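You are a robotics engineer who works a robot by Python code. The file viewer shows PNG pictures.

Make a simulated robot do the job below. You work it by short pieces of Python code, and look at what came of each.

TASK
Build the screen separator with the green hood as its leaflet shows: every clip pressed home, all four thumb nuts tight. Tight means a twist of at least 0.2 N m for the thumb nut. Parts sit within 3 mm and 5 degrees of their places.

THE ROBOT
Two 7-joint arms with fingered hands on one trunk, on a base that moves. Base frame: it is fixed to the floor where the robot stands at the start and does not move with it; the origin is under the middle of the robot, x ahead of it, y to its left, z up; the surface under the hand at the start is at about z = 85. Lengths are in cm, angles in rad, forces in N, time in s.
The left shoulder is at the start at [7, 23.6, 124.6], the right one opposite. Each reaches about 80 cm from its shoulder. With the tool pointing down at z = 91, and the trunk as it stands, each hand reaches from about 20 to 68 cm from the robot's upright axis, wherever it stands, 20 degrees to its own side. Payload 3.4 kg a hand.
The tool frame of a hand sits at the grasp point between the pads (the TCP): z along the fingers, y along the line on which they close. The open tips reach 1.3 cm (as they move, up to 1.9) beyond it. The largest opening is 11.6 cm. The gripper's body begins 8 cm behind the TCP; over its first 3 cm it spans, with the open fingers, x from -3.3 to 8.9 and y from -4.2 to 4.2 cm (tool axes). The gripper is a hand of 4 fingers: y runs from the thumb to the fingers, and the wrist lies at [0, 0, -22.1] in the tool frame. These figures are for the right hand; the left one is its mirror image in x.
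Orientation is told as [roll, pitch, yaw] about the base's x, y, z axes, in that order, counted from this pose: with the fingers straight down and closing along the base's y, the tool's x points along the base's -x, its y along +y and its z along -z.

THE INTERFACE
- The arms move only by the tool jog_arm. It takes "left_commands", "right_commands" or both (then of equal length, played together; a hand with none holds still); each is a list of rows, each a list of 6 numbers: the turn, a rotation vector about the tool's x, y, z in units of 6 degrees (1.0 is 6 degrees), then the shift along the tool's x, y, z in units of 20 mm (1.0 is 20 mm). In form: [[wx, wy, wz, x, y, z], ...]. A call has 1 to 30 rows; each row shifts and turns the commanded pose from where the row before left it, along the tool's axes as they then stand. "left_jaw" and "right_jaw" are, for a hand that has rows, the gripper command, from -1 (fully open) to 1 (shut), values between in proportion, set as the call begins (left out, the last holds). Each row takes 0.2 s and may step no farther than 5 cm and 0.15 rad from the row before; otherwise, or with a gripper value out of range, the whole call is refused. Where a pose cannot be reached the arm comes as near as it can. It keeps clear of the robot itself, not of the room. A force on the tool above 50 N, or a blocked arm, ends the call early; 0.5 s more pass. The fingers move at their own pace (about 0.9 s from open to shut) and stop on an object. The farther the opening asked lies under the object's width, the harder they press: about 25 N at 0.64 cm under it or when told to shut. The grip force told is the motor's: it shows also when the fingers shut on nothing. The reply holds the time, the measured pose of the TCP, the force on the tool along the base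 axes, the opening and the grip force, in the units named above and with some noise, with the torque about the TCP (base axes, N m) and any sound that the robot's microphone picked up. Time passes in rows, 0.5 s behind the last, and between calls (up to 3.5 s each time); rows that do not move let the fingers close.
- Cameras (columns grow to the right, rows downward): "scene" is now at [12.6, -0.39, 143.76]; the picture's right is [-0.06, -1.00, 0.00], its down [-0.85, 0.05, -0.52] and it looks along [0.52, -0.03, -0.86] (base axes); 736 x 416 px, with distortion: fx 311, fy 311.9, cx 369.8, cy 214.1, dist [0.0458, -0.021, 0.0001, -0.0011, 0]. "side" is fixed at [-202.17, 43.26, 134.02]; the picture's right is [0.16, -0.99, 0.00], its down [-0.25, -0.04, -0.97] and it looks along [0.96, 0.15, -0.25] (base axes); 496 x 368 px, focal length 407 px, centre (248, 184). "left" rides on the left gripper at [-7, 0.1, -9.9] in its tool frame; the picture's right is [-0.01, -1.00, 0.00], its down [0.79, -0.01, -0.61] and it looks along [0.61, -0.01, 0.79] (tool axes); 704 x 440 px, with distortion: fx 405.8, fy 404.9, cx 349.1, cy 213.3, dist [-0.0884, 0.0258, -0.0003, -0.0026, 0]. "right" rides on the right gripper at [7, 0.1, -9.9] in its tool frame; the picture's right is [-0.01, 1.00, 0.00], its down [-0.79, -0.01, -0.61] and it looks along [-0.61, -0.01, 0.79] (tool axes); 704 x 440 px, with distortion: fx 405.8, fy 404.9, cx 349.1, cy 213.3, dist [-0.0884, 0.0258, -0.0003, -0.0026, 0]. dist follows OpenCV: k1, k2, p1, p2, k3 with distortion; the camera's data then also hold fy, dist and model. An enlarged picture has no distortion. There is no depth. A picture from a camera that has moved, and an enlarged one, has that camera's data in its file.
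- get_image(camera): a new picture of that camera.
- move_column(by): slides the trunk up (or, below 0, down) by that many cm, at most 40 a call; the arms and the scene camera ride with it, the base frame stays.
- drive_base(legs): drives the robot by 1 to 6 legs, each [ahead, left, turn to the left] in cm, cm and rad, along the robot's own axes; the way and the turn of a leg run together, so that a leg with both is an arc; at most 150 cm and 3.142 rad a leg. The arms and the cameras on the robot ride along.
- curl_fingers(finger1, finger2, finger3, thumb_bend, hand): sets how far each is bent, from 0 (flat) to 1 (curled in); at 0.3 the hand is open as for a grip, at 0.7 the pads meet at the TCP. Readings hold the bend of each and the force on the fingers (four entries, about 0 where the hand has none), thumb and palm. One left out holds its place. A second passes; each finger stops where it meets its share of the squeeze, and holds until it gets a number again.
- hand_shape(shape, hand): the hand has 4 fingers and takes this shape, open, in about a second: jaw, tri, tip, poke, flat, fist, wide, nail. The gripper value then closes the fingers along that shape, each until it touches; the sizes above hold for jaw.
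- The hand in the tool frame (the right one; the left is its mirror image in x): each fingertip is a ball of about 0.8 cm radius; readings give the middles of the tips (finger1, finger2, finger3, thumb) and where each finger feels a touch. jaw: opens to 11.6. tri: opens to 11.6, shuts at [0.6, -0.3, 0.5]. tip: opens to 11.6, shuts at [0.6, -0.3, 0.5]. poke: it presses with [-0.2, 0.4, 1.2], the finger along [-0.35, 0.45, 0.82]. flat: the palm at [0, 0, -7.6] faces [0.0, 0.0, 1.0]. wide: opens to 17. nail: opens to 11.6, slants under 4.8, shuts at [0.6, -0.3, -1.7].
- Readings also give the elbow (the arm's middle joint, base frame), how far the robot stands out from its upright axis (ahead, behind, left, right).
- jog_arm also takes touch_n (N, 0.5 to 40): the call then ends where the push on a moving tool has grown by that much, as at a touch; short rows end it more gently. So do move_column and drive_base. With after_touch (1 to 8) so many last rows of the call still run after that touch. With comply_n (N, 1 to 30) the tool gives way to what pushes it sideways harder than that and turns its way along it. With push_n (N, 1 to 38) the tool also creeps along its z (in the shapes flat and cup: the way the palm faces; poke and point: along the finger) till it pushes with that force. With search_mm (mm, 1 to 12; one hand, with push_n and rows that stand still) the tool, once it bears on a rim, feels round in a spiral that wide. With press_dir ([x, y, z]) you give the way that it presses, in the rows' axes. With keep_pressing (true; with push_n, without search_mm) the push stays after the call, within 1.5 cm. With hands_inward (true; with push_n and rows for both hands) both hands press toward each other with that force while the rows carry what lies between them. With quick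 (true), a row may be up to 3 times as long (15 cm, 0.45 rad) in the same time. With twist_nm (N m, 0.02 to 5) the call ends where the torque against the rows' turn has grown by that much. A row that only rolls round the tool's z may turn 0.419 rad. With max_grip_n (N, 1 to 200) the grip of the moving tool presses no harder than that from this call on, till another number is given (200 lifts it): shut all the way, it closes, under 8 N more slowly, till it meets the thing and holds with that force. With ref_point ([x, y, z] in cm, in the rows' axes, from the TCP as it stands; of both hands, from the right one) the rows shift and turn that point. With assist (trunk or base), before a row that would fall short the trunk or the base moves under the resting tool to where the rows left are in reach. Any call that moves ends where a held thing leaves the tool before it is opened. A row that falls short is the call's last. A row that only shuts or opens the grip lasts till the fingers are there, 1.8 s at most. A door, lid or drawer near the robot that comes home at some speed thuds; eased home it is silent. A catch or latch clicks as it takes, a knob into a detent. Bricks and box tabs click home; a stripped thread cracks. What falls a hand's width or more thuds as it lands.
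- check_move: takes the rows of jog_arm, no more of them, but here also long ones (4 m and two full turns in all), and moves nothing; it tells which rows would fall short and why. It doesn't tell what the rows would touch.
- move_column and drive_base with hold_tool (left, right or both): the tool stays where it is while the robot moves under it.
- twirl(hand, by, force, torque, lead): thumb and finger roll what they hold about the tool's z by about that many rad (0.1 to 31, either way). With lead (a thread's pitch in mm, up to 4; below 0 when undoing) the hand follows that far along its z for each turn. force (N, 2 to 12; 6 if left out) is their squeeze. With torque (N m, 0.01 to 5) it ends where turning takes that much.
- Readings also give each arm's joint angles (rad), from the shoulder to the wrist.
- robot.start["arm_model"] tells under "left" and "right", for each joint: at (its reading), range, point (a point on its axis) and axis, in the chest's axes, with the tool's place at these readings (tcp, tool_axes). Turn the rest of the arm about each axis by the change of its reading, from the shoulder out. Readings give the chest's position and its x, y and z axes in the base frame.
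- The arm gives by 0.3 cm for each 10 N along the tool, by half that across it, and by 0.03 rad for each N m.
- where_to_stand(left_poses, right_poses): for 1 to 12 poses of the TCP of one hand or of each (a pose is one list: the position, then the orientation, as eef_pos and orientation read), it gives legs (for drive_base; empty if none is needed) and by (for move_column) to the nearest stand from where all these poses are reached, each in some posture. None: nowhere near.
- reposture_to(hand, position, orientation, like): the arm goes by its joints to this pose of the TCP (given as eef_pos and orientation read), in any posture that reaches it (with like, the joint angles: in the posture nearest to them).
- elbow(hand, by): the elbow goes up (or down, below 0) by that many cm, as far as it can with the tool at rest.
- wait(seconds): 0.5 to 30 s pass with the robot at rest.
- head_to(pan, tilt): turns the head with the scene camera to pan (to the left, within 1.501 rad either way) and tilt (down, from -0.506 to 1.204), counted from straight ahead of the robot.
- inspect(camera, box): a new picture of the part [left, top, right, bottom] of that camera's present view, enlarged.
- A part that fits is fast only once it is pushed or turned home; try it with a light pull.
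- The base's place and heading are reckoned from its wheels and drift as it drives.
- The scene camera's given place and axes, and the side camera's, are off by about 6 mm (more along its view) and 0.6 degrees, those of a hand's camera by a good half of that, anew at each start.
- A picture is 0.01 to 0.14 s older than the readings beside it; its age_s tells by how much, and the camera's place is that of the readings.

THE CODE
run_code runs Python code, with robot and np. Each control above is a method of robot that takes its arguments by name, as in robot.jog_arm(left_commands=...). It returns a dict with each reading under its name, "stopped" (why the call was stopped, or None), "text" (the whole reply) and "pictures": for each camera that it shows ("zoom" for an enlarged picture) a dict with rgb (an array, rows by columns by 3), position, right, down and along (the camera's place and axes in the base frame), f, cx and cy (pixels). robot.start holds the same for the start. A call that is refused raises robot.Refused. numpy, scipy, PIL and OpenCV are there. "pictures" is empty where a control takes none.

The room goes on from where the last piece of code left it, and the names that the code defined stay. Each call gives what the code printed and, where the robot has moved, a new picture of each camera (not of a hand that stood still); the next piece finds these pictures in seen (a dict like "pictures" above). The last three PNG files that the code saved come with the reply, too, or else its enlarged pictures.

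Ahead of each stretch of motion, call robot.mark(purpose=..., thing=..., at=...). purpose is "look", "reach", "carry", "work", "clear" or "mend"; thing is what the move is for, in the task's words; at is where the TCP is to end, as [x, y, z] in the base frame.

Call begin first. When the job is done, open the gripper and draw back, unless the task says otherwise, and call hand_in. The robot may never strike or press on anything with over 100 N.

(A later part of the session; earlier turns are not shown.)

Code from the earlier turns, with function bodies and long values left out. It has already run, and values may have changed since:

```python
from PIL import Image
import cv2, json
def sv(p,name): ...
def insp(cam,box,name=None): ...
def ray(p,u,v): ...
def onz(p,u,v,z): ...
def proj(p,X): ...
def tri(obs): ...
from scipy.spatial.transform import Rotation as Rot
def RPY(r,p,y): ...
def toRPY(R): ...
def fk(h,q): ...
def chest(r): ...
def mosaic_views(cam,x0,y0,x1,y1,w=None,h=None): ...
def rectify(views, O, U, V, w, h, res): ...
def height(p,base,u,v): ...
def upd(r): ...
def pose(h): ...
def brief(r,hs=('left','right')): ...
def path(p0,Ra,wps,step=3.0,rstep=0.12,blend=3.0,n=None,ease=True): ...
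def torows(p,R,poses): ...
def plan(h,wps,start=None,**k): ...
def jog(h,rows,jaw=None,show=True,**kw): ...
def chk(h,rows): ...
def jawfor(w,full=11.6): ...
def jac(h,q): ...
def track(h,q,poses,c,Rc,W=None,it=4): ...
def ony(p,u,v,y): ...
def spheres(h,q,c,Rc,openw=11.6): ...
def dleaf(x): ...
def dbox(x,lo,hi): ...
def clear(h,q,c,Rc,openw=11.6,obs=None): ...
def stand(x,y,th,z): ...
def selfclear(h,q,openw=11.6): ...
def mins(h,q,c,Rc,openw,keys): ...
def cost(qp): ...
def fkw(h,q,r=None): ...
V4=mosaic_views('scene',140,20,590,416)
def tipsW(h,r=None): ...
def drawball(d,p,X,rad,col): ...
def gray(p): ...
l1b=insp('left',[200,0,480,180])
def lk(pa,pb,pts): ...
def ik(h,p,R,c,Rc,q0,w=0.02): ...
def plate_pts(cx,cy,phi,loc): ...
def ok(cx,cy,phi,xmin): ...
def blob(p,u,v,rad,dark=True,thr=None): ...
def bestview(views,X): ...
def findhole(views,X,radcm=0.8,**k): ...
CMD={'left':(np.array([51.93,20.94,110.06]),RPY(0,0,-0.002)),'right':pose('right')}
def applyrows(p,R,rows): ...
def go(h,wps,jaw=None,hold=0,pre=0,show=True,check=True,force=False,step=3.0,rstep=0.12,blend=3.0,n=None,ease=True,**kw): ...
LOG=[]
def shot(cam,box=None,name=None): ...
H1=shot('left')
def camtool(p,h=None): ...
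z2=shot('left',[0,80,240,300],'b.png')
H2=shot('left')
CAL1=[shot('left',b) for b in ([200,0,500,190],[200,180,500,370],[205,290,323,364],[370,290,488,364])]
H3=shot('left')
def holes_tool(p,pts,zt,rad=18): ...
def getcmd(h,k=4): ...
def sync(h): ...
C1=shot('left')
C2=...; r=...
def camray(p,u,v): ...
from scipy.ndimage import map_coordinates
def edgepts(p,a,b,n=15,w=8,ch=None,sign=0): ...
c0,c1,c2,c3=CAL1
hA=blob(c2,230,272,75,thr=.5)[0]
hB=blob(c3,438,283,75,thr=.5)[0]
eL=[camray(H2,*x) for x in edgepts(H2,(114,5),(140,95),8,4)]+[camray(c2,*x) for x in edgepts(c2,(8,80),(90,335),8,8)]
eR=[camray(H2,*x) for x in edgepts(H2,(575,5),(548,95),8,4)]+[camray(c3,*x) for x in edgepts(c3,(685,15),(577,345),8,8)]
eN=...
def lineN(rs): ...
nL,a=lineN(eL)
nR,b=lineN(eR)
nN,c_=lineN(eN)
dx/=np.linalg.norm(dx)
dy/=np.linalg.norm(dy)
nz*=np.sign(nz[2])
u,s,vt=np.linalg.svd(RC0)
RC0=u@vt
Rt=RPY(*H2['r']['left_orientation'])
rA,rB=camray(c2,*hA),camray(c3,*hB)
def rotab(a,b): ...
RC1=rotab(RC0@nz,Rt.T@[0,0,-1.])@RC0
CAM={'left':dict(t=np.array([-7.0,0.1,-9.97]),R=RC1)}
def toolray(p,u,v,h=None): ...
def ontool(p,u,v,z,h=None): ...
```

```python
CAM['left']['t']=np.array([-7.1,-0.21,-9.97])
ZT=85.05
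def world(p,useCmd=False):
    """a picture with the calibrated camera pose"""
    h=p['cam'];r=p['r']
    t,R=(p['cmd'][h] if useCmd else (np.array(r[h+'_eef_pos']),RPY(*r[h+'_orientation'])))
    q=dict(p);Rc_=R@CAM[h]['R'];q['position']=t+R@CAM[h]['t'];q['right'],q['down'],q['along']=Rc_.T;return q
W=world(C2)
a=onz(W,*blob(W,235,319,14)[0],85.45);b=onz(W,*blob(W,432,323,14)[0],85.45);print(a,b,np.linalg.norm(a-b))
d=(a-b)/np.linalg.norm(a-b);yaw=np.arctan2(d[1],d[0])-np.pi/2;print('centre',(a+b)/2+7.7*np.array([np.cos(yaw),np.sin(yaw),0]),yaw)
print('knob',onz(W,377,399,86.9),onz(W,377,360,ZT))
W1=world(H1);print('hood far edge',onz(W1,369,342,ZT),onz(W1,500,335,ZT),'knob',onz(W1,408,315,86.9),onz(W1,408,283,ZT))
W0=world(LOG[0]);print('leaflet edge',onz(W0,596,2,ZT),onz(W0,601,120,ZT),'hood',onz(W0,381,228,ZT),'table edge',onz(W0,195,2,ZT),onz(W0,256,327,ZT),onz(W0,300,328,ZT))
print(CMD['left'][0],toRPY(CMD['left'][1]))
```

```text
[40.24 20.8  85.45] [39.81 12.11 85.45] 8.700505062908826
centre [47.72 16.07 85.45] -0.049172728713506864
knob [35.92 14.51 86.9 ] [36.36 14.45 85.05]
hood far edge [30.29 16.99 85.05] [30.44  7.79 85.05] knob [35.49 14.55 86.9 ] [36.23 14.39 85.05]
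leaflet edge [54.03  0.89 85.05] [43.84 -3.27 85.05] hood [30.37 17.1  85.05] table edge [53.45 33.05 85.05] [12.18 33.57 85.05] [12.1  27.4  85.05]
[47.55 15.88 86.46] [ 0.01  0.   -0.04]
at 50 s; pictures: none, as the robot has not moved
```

```python
robot.mark(purpose='carry',thing='heater plate (to make room for the base plate)',at=[45.5,7.1,86.15])
r=go('left',[([47.7,16.05,86.9],RPY(0,0,-0.05)),([47.7,16.05,86.17],RPY(0,0,-0.05))],jaw=jawfor(11.6,17),max_grip_n=200,n=4,blend=0.1,ease=False,pre=1,hold=1)
D0=shot('left')
if abs(r['left_force'][2])<5:
    r=go('left',[([46.4,10.5,86.17],RPY(0,0,0.0)),([45.5,7.1,86.17],RPY(0,0,0.04))],step=0.9,blend=1)
    D1=shot('left');print(r['left_fingertips'])
```

```text
t 52.3 stopped: None | base [0.27, 0.21, -0.002] chest z 124.46
  left pos [47.72, 16.03, 86.28] ori [0.0, 0.005, -0.049] F [-0.1, 0.6, 0.6] M [0.0, -0.02, -0.02] open 11.55 grip 0.0
    q [1.292, 0.672, -1.698, 1.606, -1.808, 1.285, -0.637] elbow [29.28, 38.52, 117.98] ff [0.1, 0.1, 0.0, 0.0, 0.0, 0.0]
  >> left joints allow a turn about the tool's z of: [2.269, -3.665]
    cmd [47.7  16.05 86.17] meas-cmd [ 0.02 -0.02  0.11] [0.01 0.29 0.06]
t 55.0 stopped: None | base [0.27, 0.21, -0.002] chest z 124.46
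  left pos [45.54, 7.22, 86.37] ori [0.007, 0.004, 0.035] F [0.4, 1.5, 1.5] M [0.11, -0.04, 0.04] open 11.55 grip 0.0
    q [1.272, 0.452, -1.691, 1.581, -1.85, 1.337, -0.356] elbow [31.62, 32.95, 116.61] ff [2.5, 0.0, 0.0, 0.1, 0.0, 0.0]
  >> left_touch: [[-1.89, 6.18, 1.02], -, -, -]
  >> left joints allow a turn about the tool's z of: [2.618, -3.84]
    cmd [45.5   7.1  86.17] meas-cmd [0.04 0.12 0.2 ] [ 0.39  0.24 -0.29]
[[-1.97, 6.61, 0.49], [1.94, 6.62, 0.55], [1.94, -6.63, 0.41], [-1.9, -6.62, 0.5]]
at 55 s; pictures: scene, left, side
```

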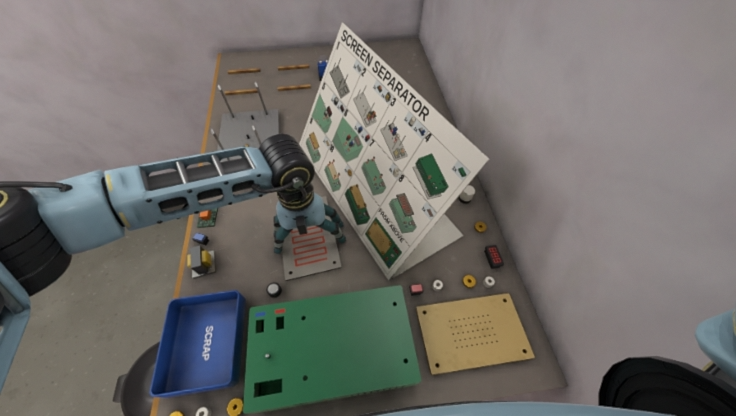

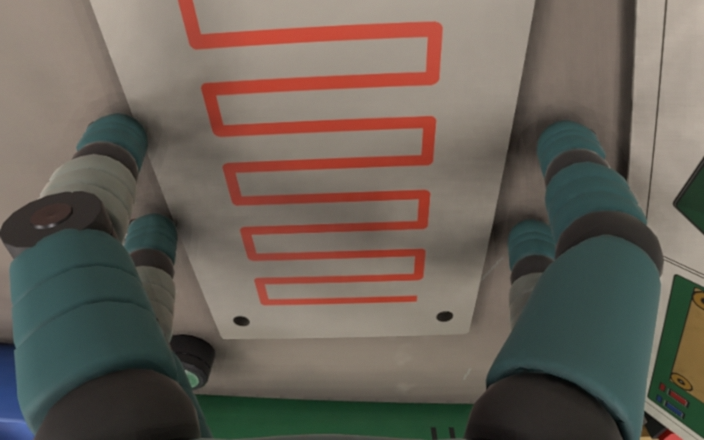

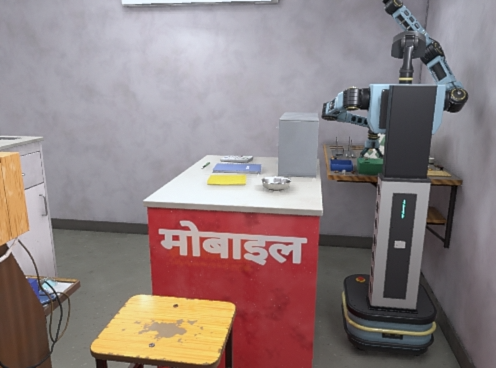

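```python
def platepose(W,ha,hb,z=85.45,rad=14):
    a=onz(W,*blob(W,*ha,rad)[0],z);b=onz(W,*blob(W,*hb,rad)[0],z)
    d=(a-b)/np.linalg.norm(a-b);yaw=np.arctan2(d[1],d[0])-np.pi/2
    return (a+b)/2+7.7*np.array([np.cos(yaw),np.sin(yaw),0]),yaw,np.linalg.norm(a-b)
W=world(D1);print(platepose(W,(241,321),(445,316)))
print('leaflet',onz(W,636,2,ZT),onz(W,630,170,ZT),'hood',onz(W,260,396,ZT),onz(W,470,404,ZT))
```

```text
(array([46.35,  7.79, 85.45]), np.float64(0.09657072896145058), np.float64(8.706634574718418))
leaflet [51.36 -0.18 85.05] [46.38 -2.32 85.05] hood [31.   11.33 85.05] [30.77 -0.51 85.05]
at 55 s; pictures: none, as the robot has not moved
```

```python
def Rx(a): return Rot.from_euler('x',a).as_matrix()
def Ry(a): return Rot.from_euler('y',a).as_matrix()
def Rz(a): return Rot.from_euler('z',a).as_matrix()
def at(X,R,loc): return (np.array(X,float)-R@np.array(loc,float),R)
cen=np.array([46.25,7.8,0]);yw=0.097
cor=cen+Rz(yw)@[9,5.6,0];bis=Rz(yw)@np.array([1,1,0])/2**.5;print(cor)
Rv=RPY(0,0,yw-np.pi/4)@Rx(0.065);loc=[0,7.03,0.27]
print((Rv@np.array([0,7,0]))[2])
zb=ZT+0.74
m0=cor+bis*0.1+[0,0,zb];m1=np.array([49.05,11.2,0])+Rz(0.17)@np.array([1,1,0])/2**.5*(-1.0)+[0,0,zb]
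p,R=CMD['left']
robot.mark(purpose='carry',thing='heater plate (to make room for the base plate)',at=at(m1,Rv,loc)[0].round(1).tolist())
r=go('left',[(p+[0,0.3,1.5],R),at(m0+[0,0,1.5],Rv,loc),at(m0+[0,0,.25],Rv,loc)],jaw=jawfor(12.5,17),step=1.3,blend=0.6)
print(tipsW('left'));E0=shot('left')
```

```text
[54.67 14.25  0.  ]
-0.45467967184347824
t 57.5 stopped: None | base [0.27, 0.21, -0.002] chest z 124.46
  left pos [50.27, 8.97, 86.94] ori [-0.066, 0.002, -0.693] F [-0.5, 0.4, -0.6] M [-0.01, 0.0, 0.0] open 12.21 grip 0.1
    q [1.297, 0.429, -1.663, 1.356, -1.71, 1.302, -1.314] elbow [31.87, 32.52, 117.17] ff [0.1, 0.0, 0.0, 0.0, 0.0, 0.0]
  >> left joints allow a turn about the tool's z of: [1.571, -4.363]
    cmd [50.28  8.92 86.77] meas-cmd [-0.01  0.05  0.17] [ 0.03  0.12 -0.26]
[[56.31 13.1  86.28]
 [53.37 15.65 86.31]
 [44.41  4.82 87.12]
 [47.17  2.34 87.09]]
at 58 s; pictures: scene, left, side
```

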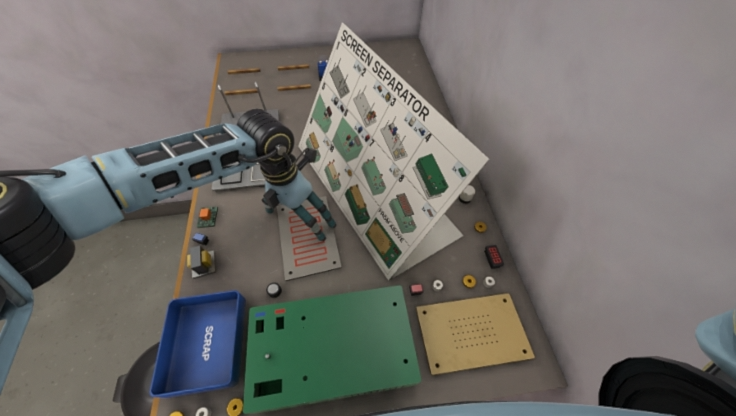

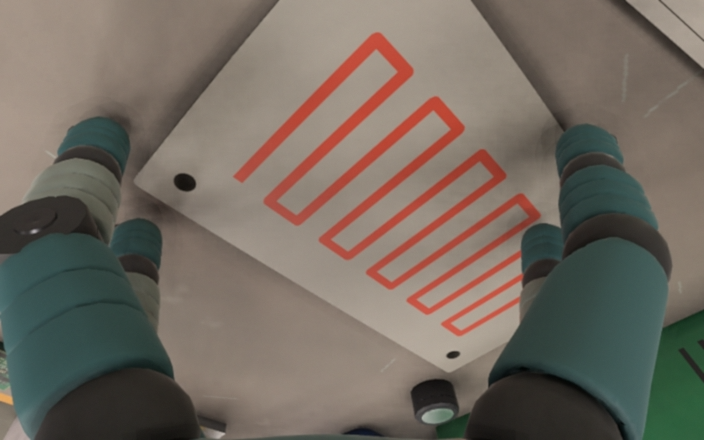

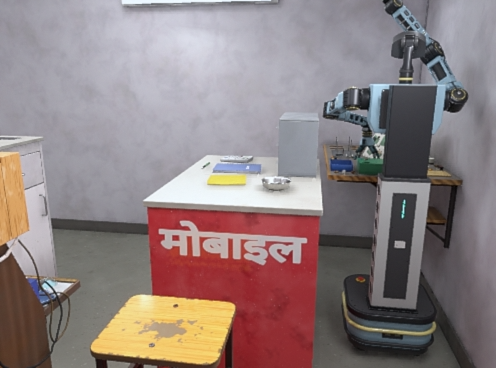

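```python
W=world(E0);hf=onz(W,*blob(W,185,182,18)[0],85.45);hn=onz(W,*blob(W,453,355,11)[0],85.45);print(hf,hn,np.linalg.norm(hf-hn),onz(W,133,181,85.45))
dz=np.array([0,0,-0.17])
r=go('left',[at(m0+dz,Rv,loc),at(m0-bis*1.1+dz,Rv,loc),at(m1+dz,Rv,loc)],step=0.7,blend=0.3)
E1=shot('left');print(tipsW('left'))
```

```text
[53.46 13.01 85.45] [38.24 11.55 85.45] 15.285850756489056 [54.6  14.23 85.45]
t 60.6 stopped: None | base [0.27, 0.21, -0.002] chest z 124.46
  left pos [43.96, 5.01, 86.62] ori [-0.066, 0.0, -0.692] F [0.9, 0.8, 0.3] M [0.03, -0.02, -0.04] open 12.21 grip 0.1
    q [1.279, 0.435, -1.7, 1.593, -1.792, 1.299, -1.066] elbow [31.57, 32.46, 116.78] ff [1.1, 0.1, 0.1, 0.1, 0.1, 0.0]
  >> left_touch: [[-1.43, 6.63, 0.59], -, -, -]
  >> left joints allow a turn about the tool's z of: [1.92, -4.189]
    cmd [44.03  4.98 86.35] meas-cmd [-0.07  0.03  0.27] [-0.04  0.04 -0.21]
[[49.85  9.14 85.99]
 [47.06 11.69 85.99]
 [38.1   0.86 86.8 ]
 [40.87 -1.62 86.78]]
at 61 s; pictures: scene, left, side
```

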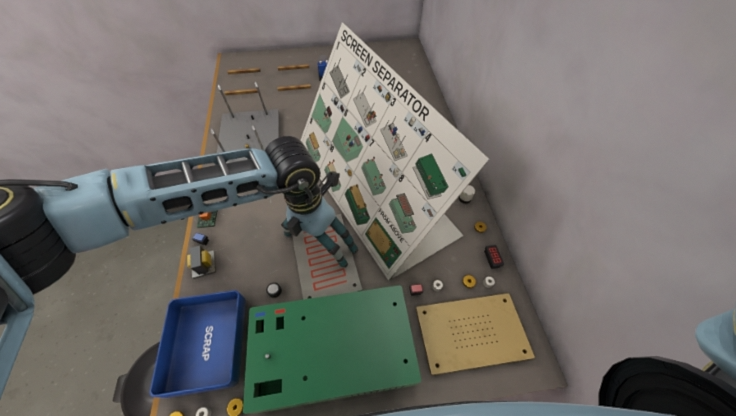

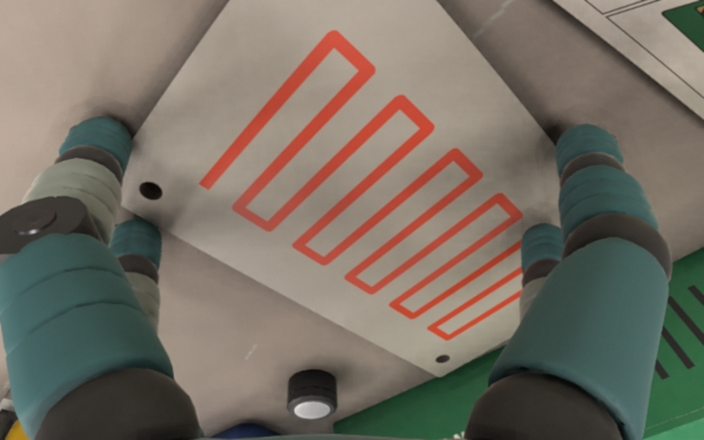

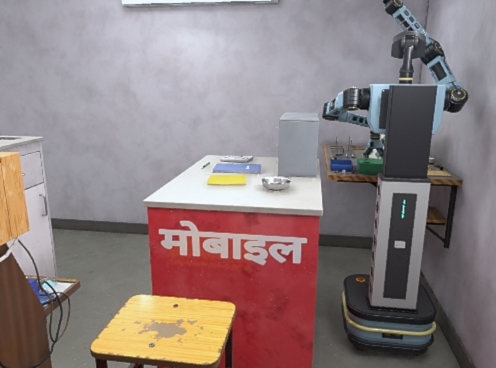

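```python
W=world(E1);hf=onz(W,*blob(W,150,190,18)[0],85.45);hn=onz(W,*blob(W,442,358,11)[0],85.45);print(hf,hn,np.arctan2(*(hf-hn)[[1,0]]))
def tag(p,cam,ref):
    q=dict(p);q['cam']=cam;q['r']=ref['r'];q['cmd']=ref['cmd'];return q
Wl=world(tag(l1b,'left',LOG[0]),True)
Image.fromarray(np.asarray(l1b['rgb'])[0:442,20:300]).resize((840,1326),Image.BICUBIC).save('a.png')
ps=bestview(V4,[46,28,87]);u,v=proj(ps,[47,28,87])[0];print(u,v)
im=rectify(V4,[59,34,85.3],[0,-1,0],[-1,0,0],12,21,60);Image.fromarray(im).save('b.png')
im=rectify([Wl],[59,34,85.3],[0,-1,0],[-1,0,0],12,21,60);Image.fromarray(im).save('c.png')
```

```text
[47.75  9.91 85.45] [32.53  7.95 85.45] 0.12829518818083466
372.36842715552825 26.9981089002101
at 61 s; pictures: a.png, b.png, c.png
```

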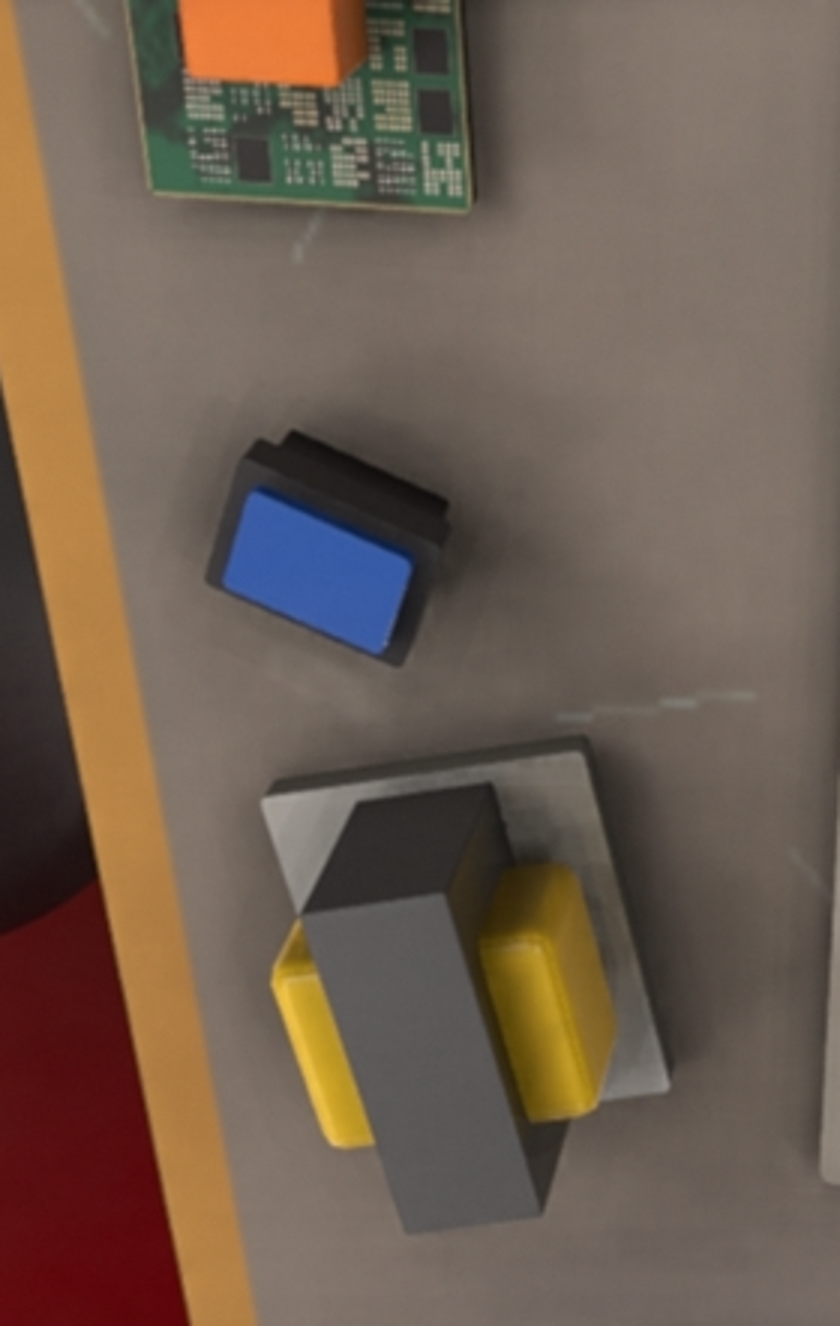

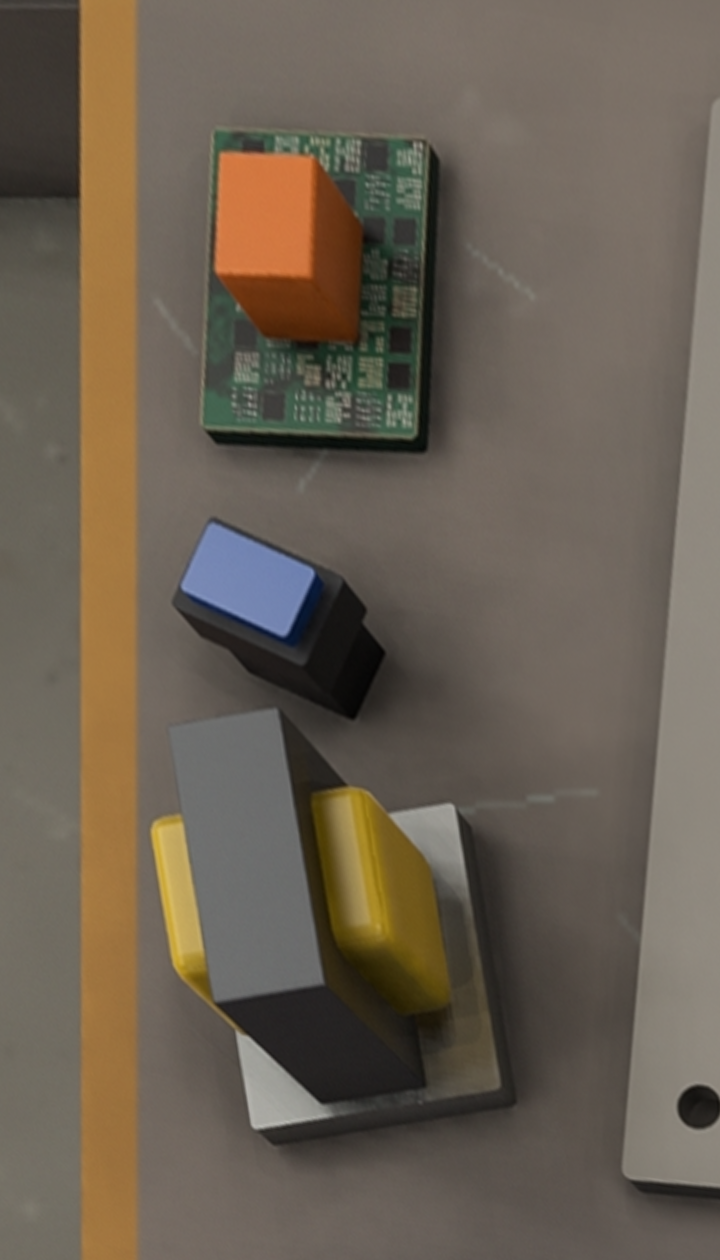

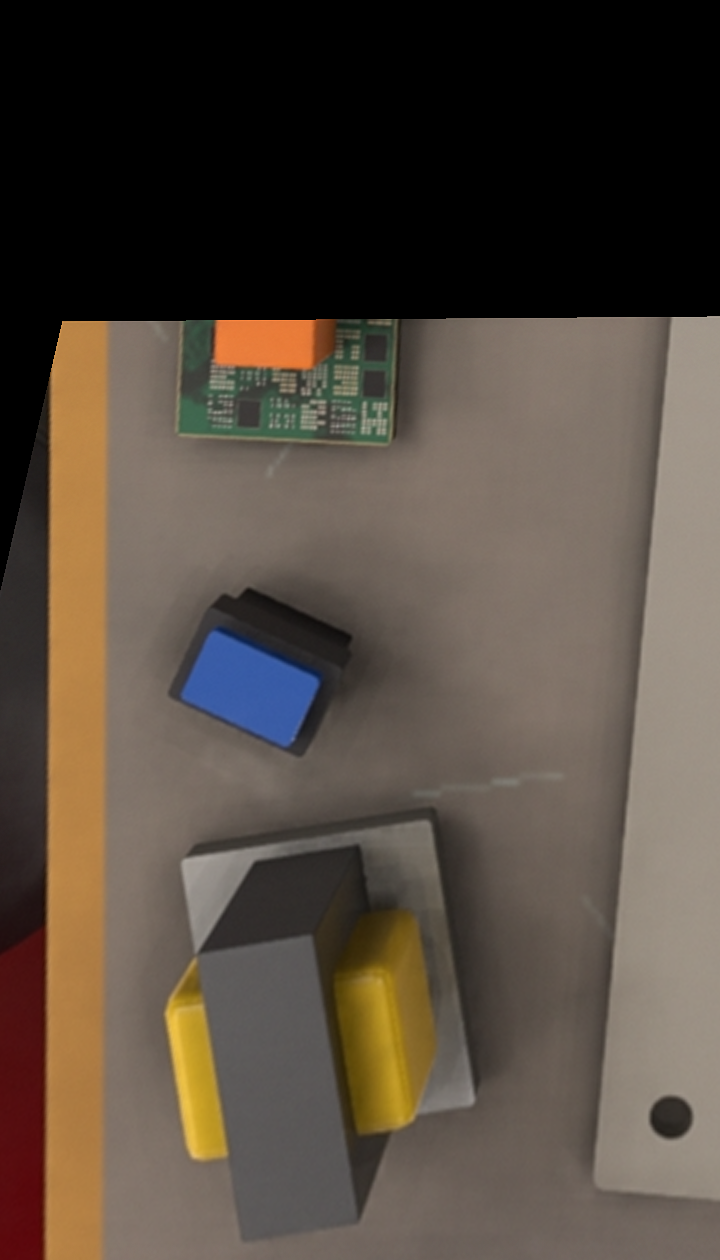

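```python
def yawR(y): return RPY(0,0,y)
p,R=CMD['left'];yT=np.pi+0.153
robot.mark(purpose='reach',thing='transformer',at=[42.7,28.55,88.0])
wps=[(p+[0.4,0.6,3],yawR(-0.55)),([44,13,94],yawR(0.9)),([43.3,22,96],yawR(2.2)),([42.7,28.55,96],yawR(yT))]
r=go('left',wps,rstep=0.145,step=3,blend=4,jaw=-0.3)
r=upd(robot.hand_shape(shape='tip',hand='left'));print(r['left_fingertips'],r['left_opening'])
T0=shot('left')
```

```text
t 67.1 stopped: None | base [0.27, 0.21, -0.002] chest z 124.53
  left pos [42.73, 28.56, 95.91] ori [0.008, 0.002, -2.995] F [0.3, 1.3, 0.2] M [0.03, 0.03, 0.01] open 11.17 grip 0.0
    q [1.285, 1.199, -1.443, 1.991, -1.723, 1.48, 2.508] elbow [19.14, 48.07, 121.21] ff [0.1, 0.0, 0.1, 0.0, 0.0, 0.1]
  >> left joints allow a turn about the tool's z of: [5.411, -0.524]
    cmd [42.7  28.55 96.  ] meas-cmd [ 0.03  0.01 -0.09] [-0.44 -0.18 -0.37]
[[-1.9, 6.6, 0.52], [1.91, 6.66, 0.48], [1.87, -6.62, 0.49], [-1.79, -6.71, 0.52]] 11.62
at 68 s; pictures: scene, left, side
```

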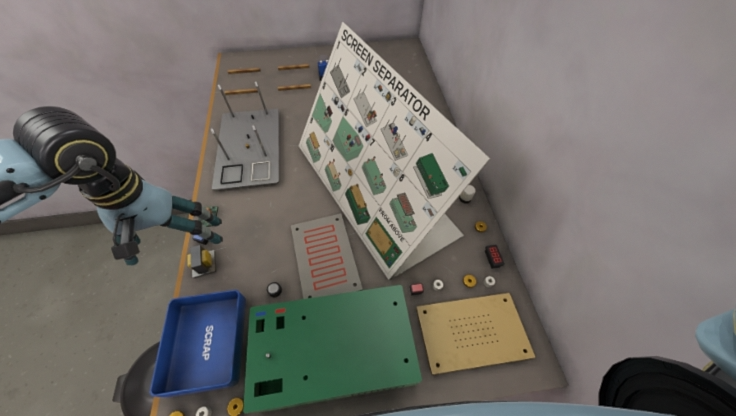

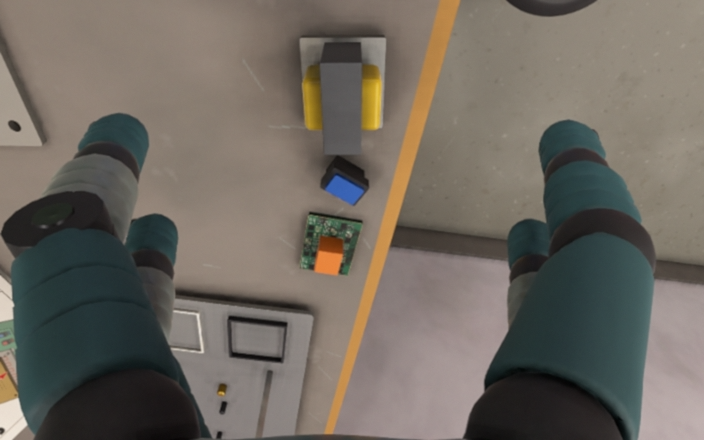

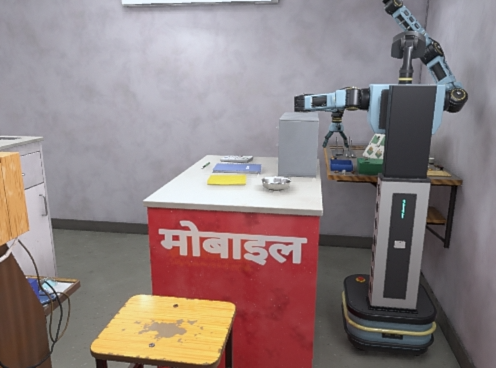

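```python
Z1=shot('left',[240,25,450,165],'a.png');Z2=shot('left',[270,200,400,285],'b.png');Z3=shot('left',[150,280,330,400],'c.png')
```

```text
at 68 s; pictures: a.png, b.png, c.png
```

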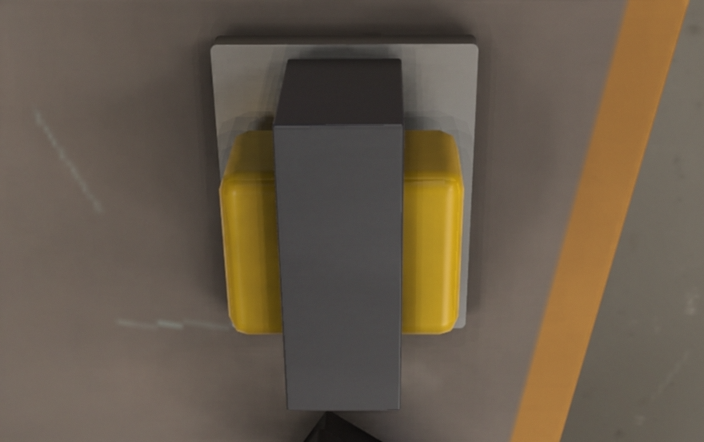

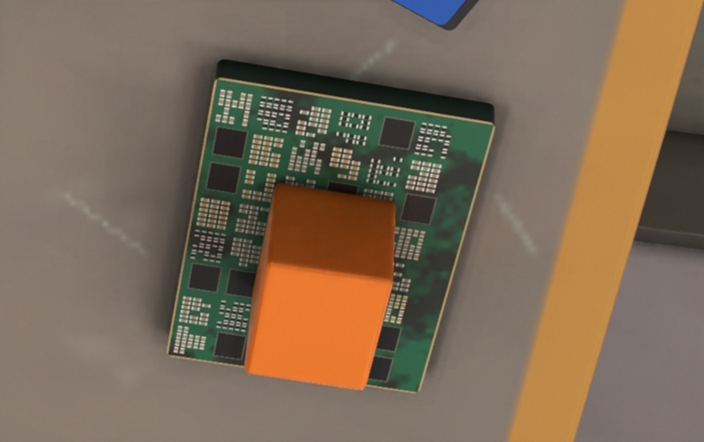

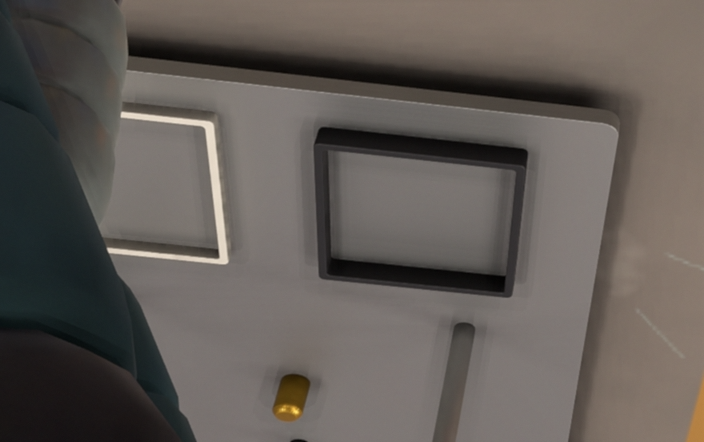

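```python
np.set_printoptions(precision=2)
for uc in (False,True):
    W1_,W2_,Wz=world(Z1,uc),world(Z2,uc),world(z2,uc);Wl=world(tag(l1b,'left',LOG[0]),uc)
    print('near-right corner',onz(W1_,211,44,85.45),onz(Wz,462,324,85.45),onz(Wl,20+668/3,1090/3,85.45))
    print('scratch',onz(W1_,170,324,ZT),onz(Wz,424,158,ZT),onz(Wl,20+679/3,703/3,ZT))
    print('pcb near corners',onz(W2_,216,78,85.45),onz(W2_,494,124,85.45),onz(Wl,20+469/3,211/3,85.45),onz(Wl,20+151/3,193/3,85.45))
    print('pcb far',onz(W2_,168,354,85.45),onz(W2_,418,392,85.45))
    print('T corners',onz(W1_,211,44,85.45),onz(W1_,479,43,85.45),onz(W1_,466,328,85.45),'core top',onz(W1_,274,125,88.9),onz(W1_,402,124,88.9),onz(W1_,287,409,88.9),onz(W1_,400,409,88.9),'core foot',onz(W1_,288,59,85.45),onz(W1_,401,59,85.45))
    W3_=world(Z3,uc);print('frame',[onz(W3_,u,v,86.5) for u,v in((314,143),(526,169),(513,296),(319,277))],'rod',onz(W3_,464,329,86))
```

```text
near-right corner [40.94 25.94 85.45] [40.53 25.92 85.45] [40.64 26.   85.45]
scratch [45.97 25.55 85.05] [45.76 25.47 85.05] [45.85 25.51 85.05]
pcb near corners [51.66 27.41 85.45] [51.81 30.91 85.45] [51.62 27.39 85.45] [51.77 30.92 85.45]
pcb far [56.54 27.21 85.45] [56.69 30.71 85.45]
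T corners [40.94 25.94 85.45] [40.26 30.05 85.45] [44.99 30.83 85.45] core top [40.93 27.17 88.9 ] [40.65 28.87 88.9 ] [45.2  27.85 88.9 ] [44.91 29.59 88.9 ] core foot [40.97 27.15 85.45] [40.69 28.89 85.45]
frame [array([62.04, 22.18, 86.5 ]), array([62.15, 26.81, 86.5 ]), array([67.17, 26.81, 86.5 ]), array([67.2 , 22.16, 86.5 ])] rod [69.7  25.63 86.  ]
near-right corner [40.9  25.99 85.45] [40.74 25.98 85.45] [40.66 26.07 85.45]
scratch [45.94 25.63 85.05] [45.89 25.51 85.05] [45.85 25.59 85.05]
pcb near corners [51.64 27.54 85.45] [51.78 31.05 85.45] [51.61 27.47 85.45] [51.77 30.99 85.45]
pcb far [56.51 27.37 85.45] [56.67 30.87 85.45]
T corners [40.9  25.99 85.45] [40.2  30.11 85.45] [44.95 30.93 85.45] core top [40.91 27.2  88.9 ] [40.61 28.9  88.9 ] [45.18 27.91 88.9 ] [44.89 29.65 88.9 ] core foot [40.92 27.2  85.45] [40.63 28.96 85.45]
frame [array([61.99, 22.38, 86.5 ]), array([62.11, 26.99, 86.5 ]), array([67.12, 27.02, 86.5 ]), array([67.11, 22.39, 86.5 ])] rod [69.62 25.87 86.  ]
at 68 s; pictures: none, as the robot has not moved
```

```python
CAM['left']['t']=np.array([-7.17,-0.21,-9.97])
yT=np.pi+0.168;RT=yawR(yT)
r=go('left',[at([42.87,28.38,91.0],RT,[-1.2,-0.15,0.5])],jaw=jawfor(5.2),step=1.5,hold=1)
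print(r['left_fingertips'],tipsW('left'));T1=shot('left')
```

```text
t 69.7 stopped: None | base [0.27, 0.21, -0.002] chest z 124.53
  left pos [44.1, 28.31, 91.62] ori [0.0, -0.001, -2.98] F [-0.5, 0.0, -0.2] M [0.03, 0.0, -0.01] open 5.11 grip 0.0
    q [1.213, 1.121, -1.48, 1.883, -1.794, 1.398, 2.508] elbow [20.79, 46.73, 119.58] ff [0.0, 0.0, 0.1, 0.0, 0.0, 0.1]
  >> left joints allow a turn about the tool's z of: [5.411, -0.524]
    cmd [44.08 28.43 91.5 ] meas-cmd [ 0.02 -0.12  0.12] [-0.01  0.06 -0.37]
[[-1.86, 3.32, 0.41], [1.88, 3.48, 0.54], [1.9, -3.3, 0.57], [-1.89, -3.45, 0.5]] [[42.8  24.73 91.21]
 [46.51 25.18 91.08]
 [45.44 31.87 91.05]
 [41.68 31.41 91.12]]
at 70 s; pictures: scene, left, side
```

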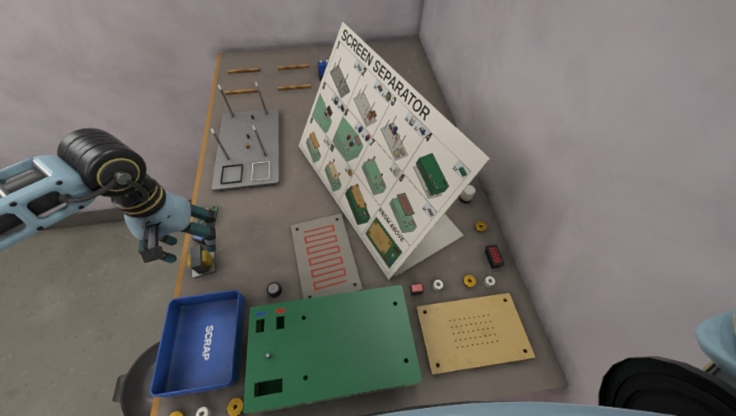

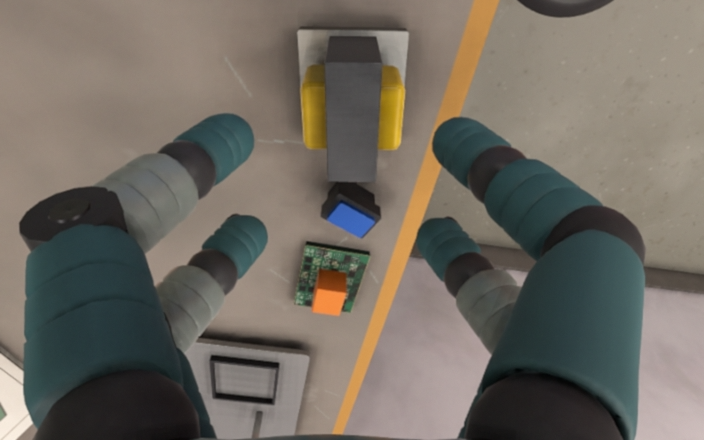

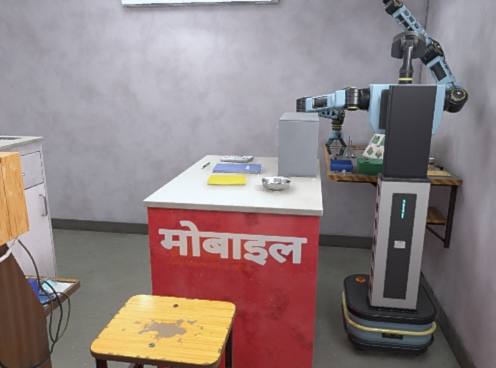

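```python
W=world(T1);print([onz(W,u,v,85.45) for u,v in((297.5,30),(409.5,30.5))])
r=go('left',[([42.87,28.45,90.3],RT),([42.87,28.45,87.75],RT)],step=1.2,blend=0.6,hold=1)
T2=shot('left')
r=go('left',[],hold=6,jaw=1,max_grip_n=12);print(r['left_fingertips'])
T3=shot('left',[200,60,490,260],'a.png')
```

```text
[array([40.86, 25.96, 85.45]), array([40.14, 30.12, 85.45])]
t 71.4 stopped: None | base [0.27, 0.21, -0.002] chest z 124.53
  left pos [42.74, 28.4, 88.02] ori [0.0, -0.001, -2.98] F [0.6, -0.8, 0.9] M [-0.02, 0.01, 0.04] open 5.18 grip 0.0
    q [1.141, 1.126, -1.515, 1.887, -1.857, 1.316, 2.525] elbow [20.08, 47.21, 118.53] ff [0.0, 0.1, 0.0, 0.1, 0.0, 0.0]
  >> left joints allow a turn about the tool's z of: [5.411, -0.524]
    cmd [42.87 28.45 87.75] meas-cmd [-0.13 -0.05  0.27] [-0.01  0.06 -0.37]
t 74.0 stopped: None | base [0.27, 0.21, -0.002] chest z 124.53
  left pos [42.87, 28.42, 87.89] ori [-0.002, -0.001, -2.98] F [0.4, 0.2, 0.2] M [0.01, 0.0, 0.02] open 2.07 grip 12.7
    q [1.141, 1.126, -1.515, 1.885, -1.859, 1.316, 2.525] elbow [20.08, 47.21, 118.53] ff [11.9, 10.8, 11.7, 0.1, 8.9, 0.1]
  >> left_mean force: [0.08, 0.18, 0.06]
  >> left_touch: [[-1.69, 1.23, 0.29], [1.61, 1.25, 0.37], [1.61, -1.06, 0.31], [-1.7, -1.1, 0.21]]
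  >> right_mean force: [-0.1, -0.13, -0.01]
  >> left joints allow a turn about the tool's z of: [5.411, -0.524]
    cmd [42.87 28.45 87.75] meas-cmd [ 0.   -0.03  0.14] [ 0.1   0.08 -0.37]
[[-1.87, 1.46, 0.23], [2.0, 1.5, 0.29], [1.95, -1.45, 0.25], [-1.84, -1.38, 0.31]]
at 74 s; pictures: scene, left, side, a.png
```

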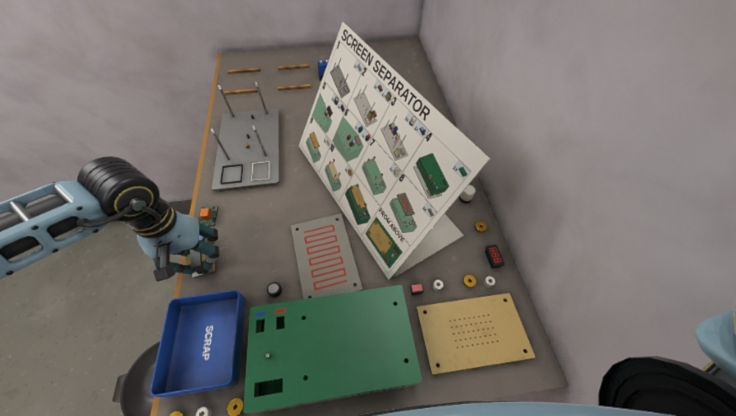

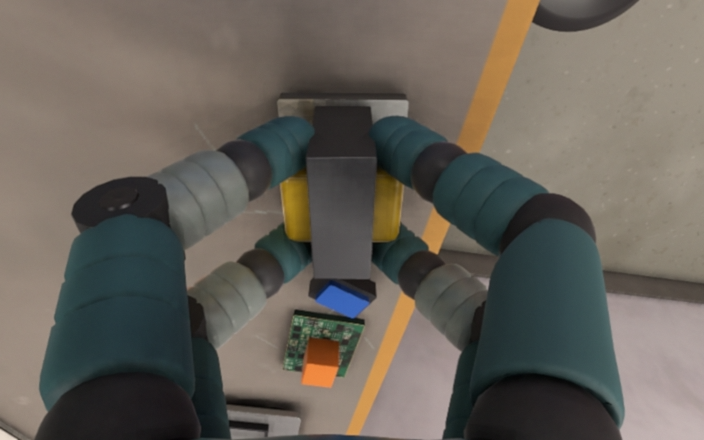

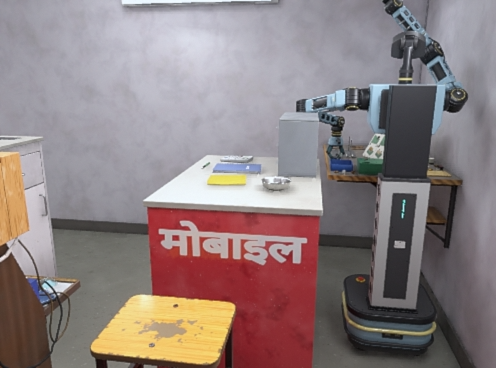

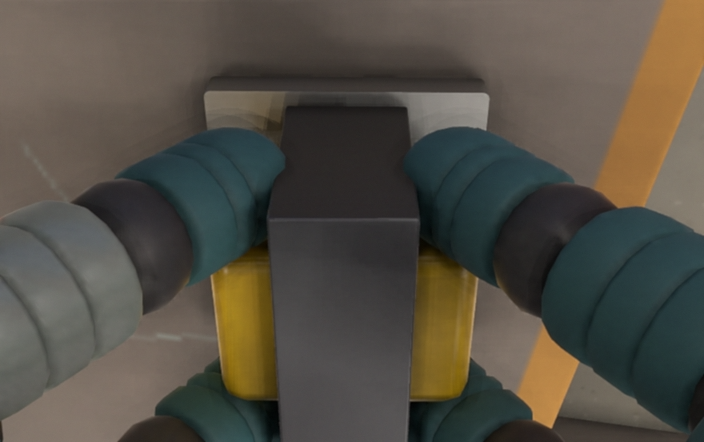

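```python
def fitline(P):
    P=np.array(P);c=P.mean(0);u,s,vt=np.linalg.svd(P-c);d=vt[0]
    res=np.abs((P-c)@np.array([-d[1],d[0]]));k=res<max(3*np.median(res),0.3)
    P=P[k];c=P.mean(0);d=np.linalg.svd(P-c)[2][0];return c,d
def isect(l1,l2):
    t=np.linalg.solve(np.c_[l1[1],-l2[1]],l2[0]-l1[0]);return l1[0]+t[0]*l1[1]
def eline(p,a,b,n=12,w=6,sign=0): return fitline(edgepts(p,a,b,n,w,sign=sign))
ln=eline(T3,(215,92),(480,94));ll=eline(T3,(205,100),(207,124),6);lr=eline(T3,(490,100),(489,124),6)
cA,cB=isect(ln,ll),isect(ln,lr);print(cA,cB)
for z in(2.3,2.45,2.6):
    a,b=ontool(T3,*cA,z),ontool(T3,*cB,z);print(z,a,b,np.linalg.norm(a-b))
robot.mark(purpose='carry',thing='transformer',at=[64.6,24.5,88.9])
r=go('left',[([42.87,28.45,92],RT),([46,27.8,97],yawR(np.pi+0.12)),([57,25,98.5],yawR(np.pi))],step=2.2,blend=3,hold=3)
T4=shot('left',[200,60,490,260],'a.png');print(lk(T3,T4,[cA,cB,(270,218),(418,218)])-np.array([cA,cB,(270,218),(418,218)]))
for th in (0,-.3,-.6,-.785): print(th,clear('right',r['right_joint angles'],*stand(6.8,3.2,th,124.6)))
```

```text
[202.63  90.14] [489.6   92.23]
2.3 [-2.35  2.11  2.3 ] [-2.36 -2.05  2.3 ] 4.160188374193093
2.45 [-2.29  2.13  2.45] [-2.31 -2.08  2.45] 4.211046422777362
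2.6 [-2.23  2.16  2.6 ] [-2.25 -2.1   2.6 ] 4.261904471361628
t 77.1 stopped: None | base [0.27, 0.21, -0.002] chest z 124.83
  left pos [56.97, 25.01, 98.55] ori [0.0, 0.002, 3.136] F [0.0, 0.0, -2.7] M [-0.02, -0.01, 0.01] open 2.02 grip 12.0
    q [1.386, 0.695, -1.401, 1.281, -1.724, 1.574, 2.142] elbow [29.56, 38.66, 120.92] ff [12.6, 11.5, 12.1, 0.0, 9.1, 0.0]
  >> left_mean force: [0.22, 0.02, -2.53]
  >> left_touch: [[-1.59, 1.17, 0.22], [1.62, 1.17, 0.06], [1.67, -1.06, 0.31], [-1.7, -1.14, 0.19]]
  >> right_mean force: [-0.01, -0.02, 0.08]
  >> left joints allow a turn about the tool's z of: [5.061, -0.873]
    cmd [57.  25.  98.5] meas-cmd [-0.03  0.01  0.05] [-0.   -0.11 -0.32]
[[59.24 55.68]
 [-2.16  0.43]
 [ 1.05  0.38]
 [ 1.28  1.15]]
0 {'wall': (10.6, 'upper'), 'leaf': (24.1, 'upper'), 'box': (57.5, 'upper'), 'counter': (62.9, 'upper'), 'lamp': (32.2, 'fore')}
-0.3 {'wall': (8.5, 'upper'), 'leaf': (29.5, 'upper'), 'box': (58.2, 'upper'), 'counter': (64.3, 'upper'), 'lamp': (26.3, 'wrist')}
-0.6 {'wall': (6.5, 'elbow'), 'leaf': (35.0, 'upper'), 'box': (57.7, 'upper'), 'counter': (64.3, 'upper'), 'lamp': (18.1, 'cam')}
-0.785 {'wall': (5.2, 'elbow'), 'leaf': (38.2, 'elbow'), 'box': (56.6, 'upper'), 'counter': (63.4, 'upper'), 'lamp': (12.9, 'cam')}
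at 77 s; pictures: scene, left, side, a.png
```

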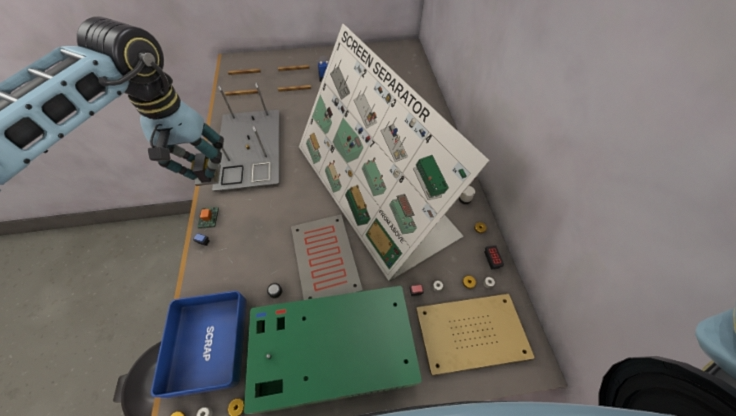

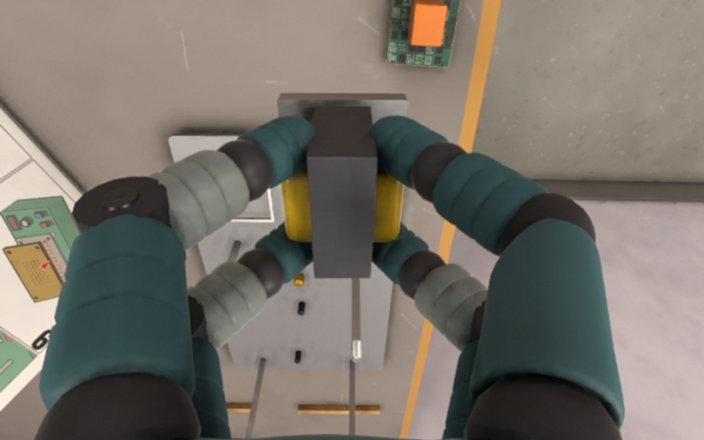

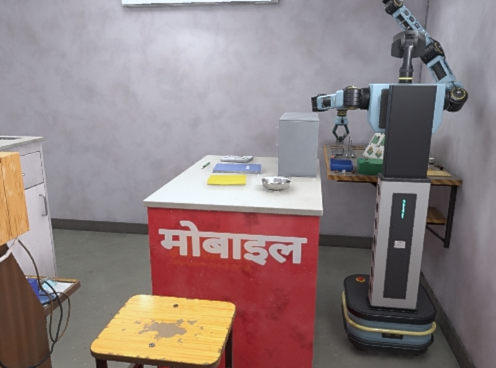

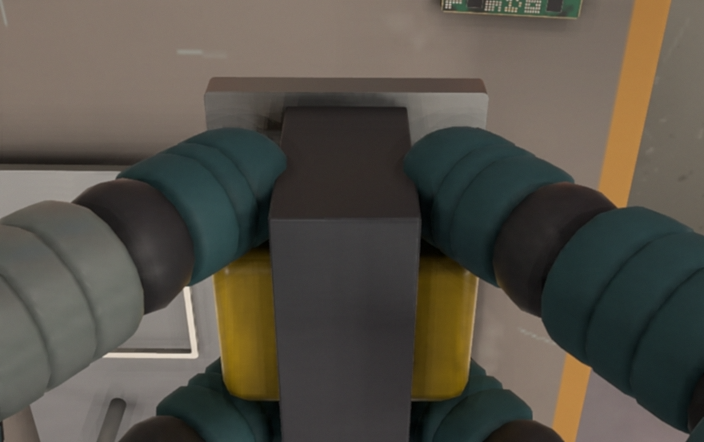

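```python
PRE=shot('left')
r=upd(robot.drive_base(legs=[[6.5,3.0,0],[0,0,-0.785]],hold_tool='left'));brief(r)
sync('left');print(CMD['left'][0],toRPY(CMD['left'][1]))
POST=shot('left')
if r['stopped'] is None:
    r=upd(robot.head_to(pan=1.0,tilt=0.8))
```

```text
t 86.9 stopped: None | base [6.16, 2.59, -0.828] chest z 124.61
  left pos [57.83, 22.68, 98.49] ori [0.0, -0.005, 3.096] F [-0.2, -0.4, -2.5] M [0.0, 0.0, -0.01] open 2.03 grip 11.8
    q [1.25, 2.307, -1.55, 2.229, -1.531, 1.267, 2.271] elbow [34.45, 40.51, 129.63] ff [13.6, 12.0, 13.8, 0.0, 11.5, 0.0]
  right pos [37.6, -6.25, 188.23] ori [-2.586, -0.109, 2.162] F [0.2, -0.4, 0.0] M [-0.03, 0.05, 0.02] open 11.61 grip 0.0
    q [2.608, -0.187, -1.164, 0.731, 2.719, 0.309, 2.815] elbow [7.67, -22.5, 147.85] ff [0.1, 0.1, 0.0, 0.1, 0.0, 0.0]
  >> left_touch: [[-1.64, 1.19, 0.2], [1.55, 1.23, 0.27], [1.6, -1.29, 0.21], [-1.71, -1.25, 0.21]]
[57.81 22.61 98.5 ] [ 0.  -0.   3.1]
at 89 s; pictures: scene, right, left, side
```

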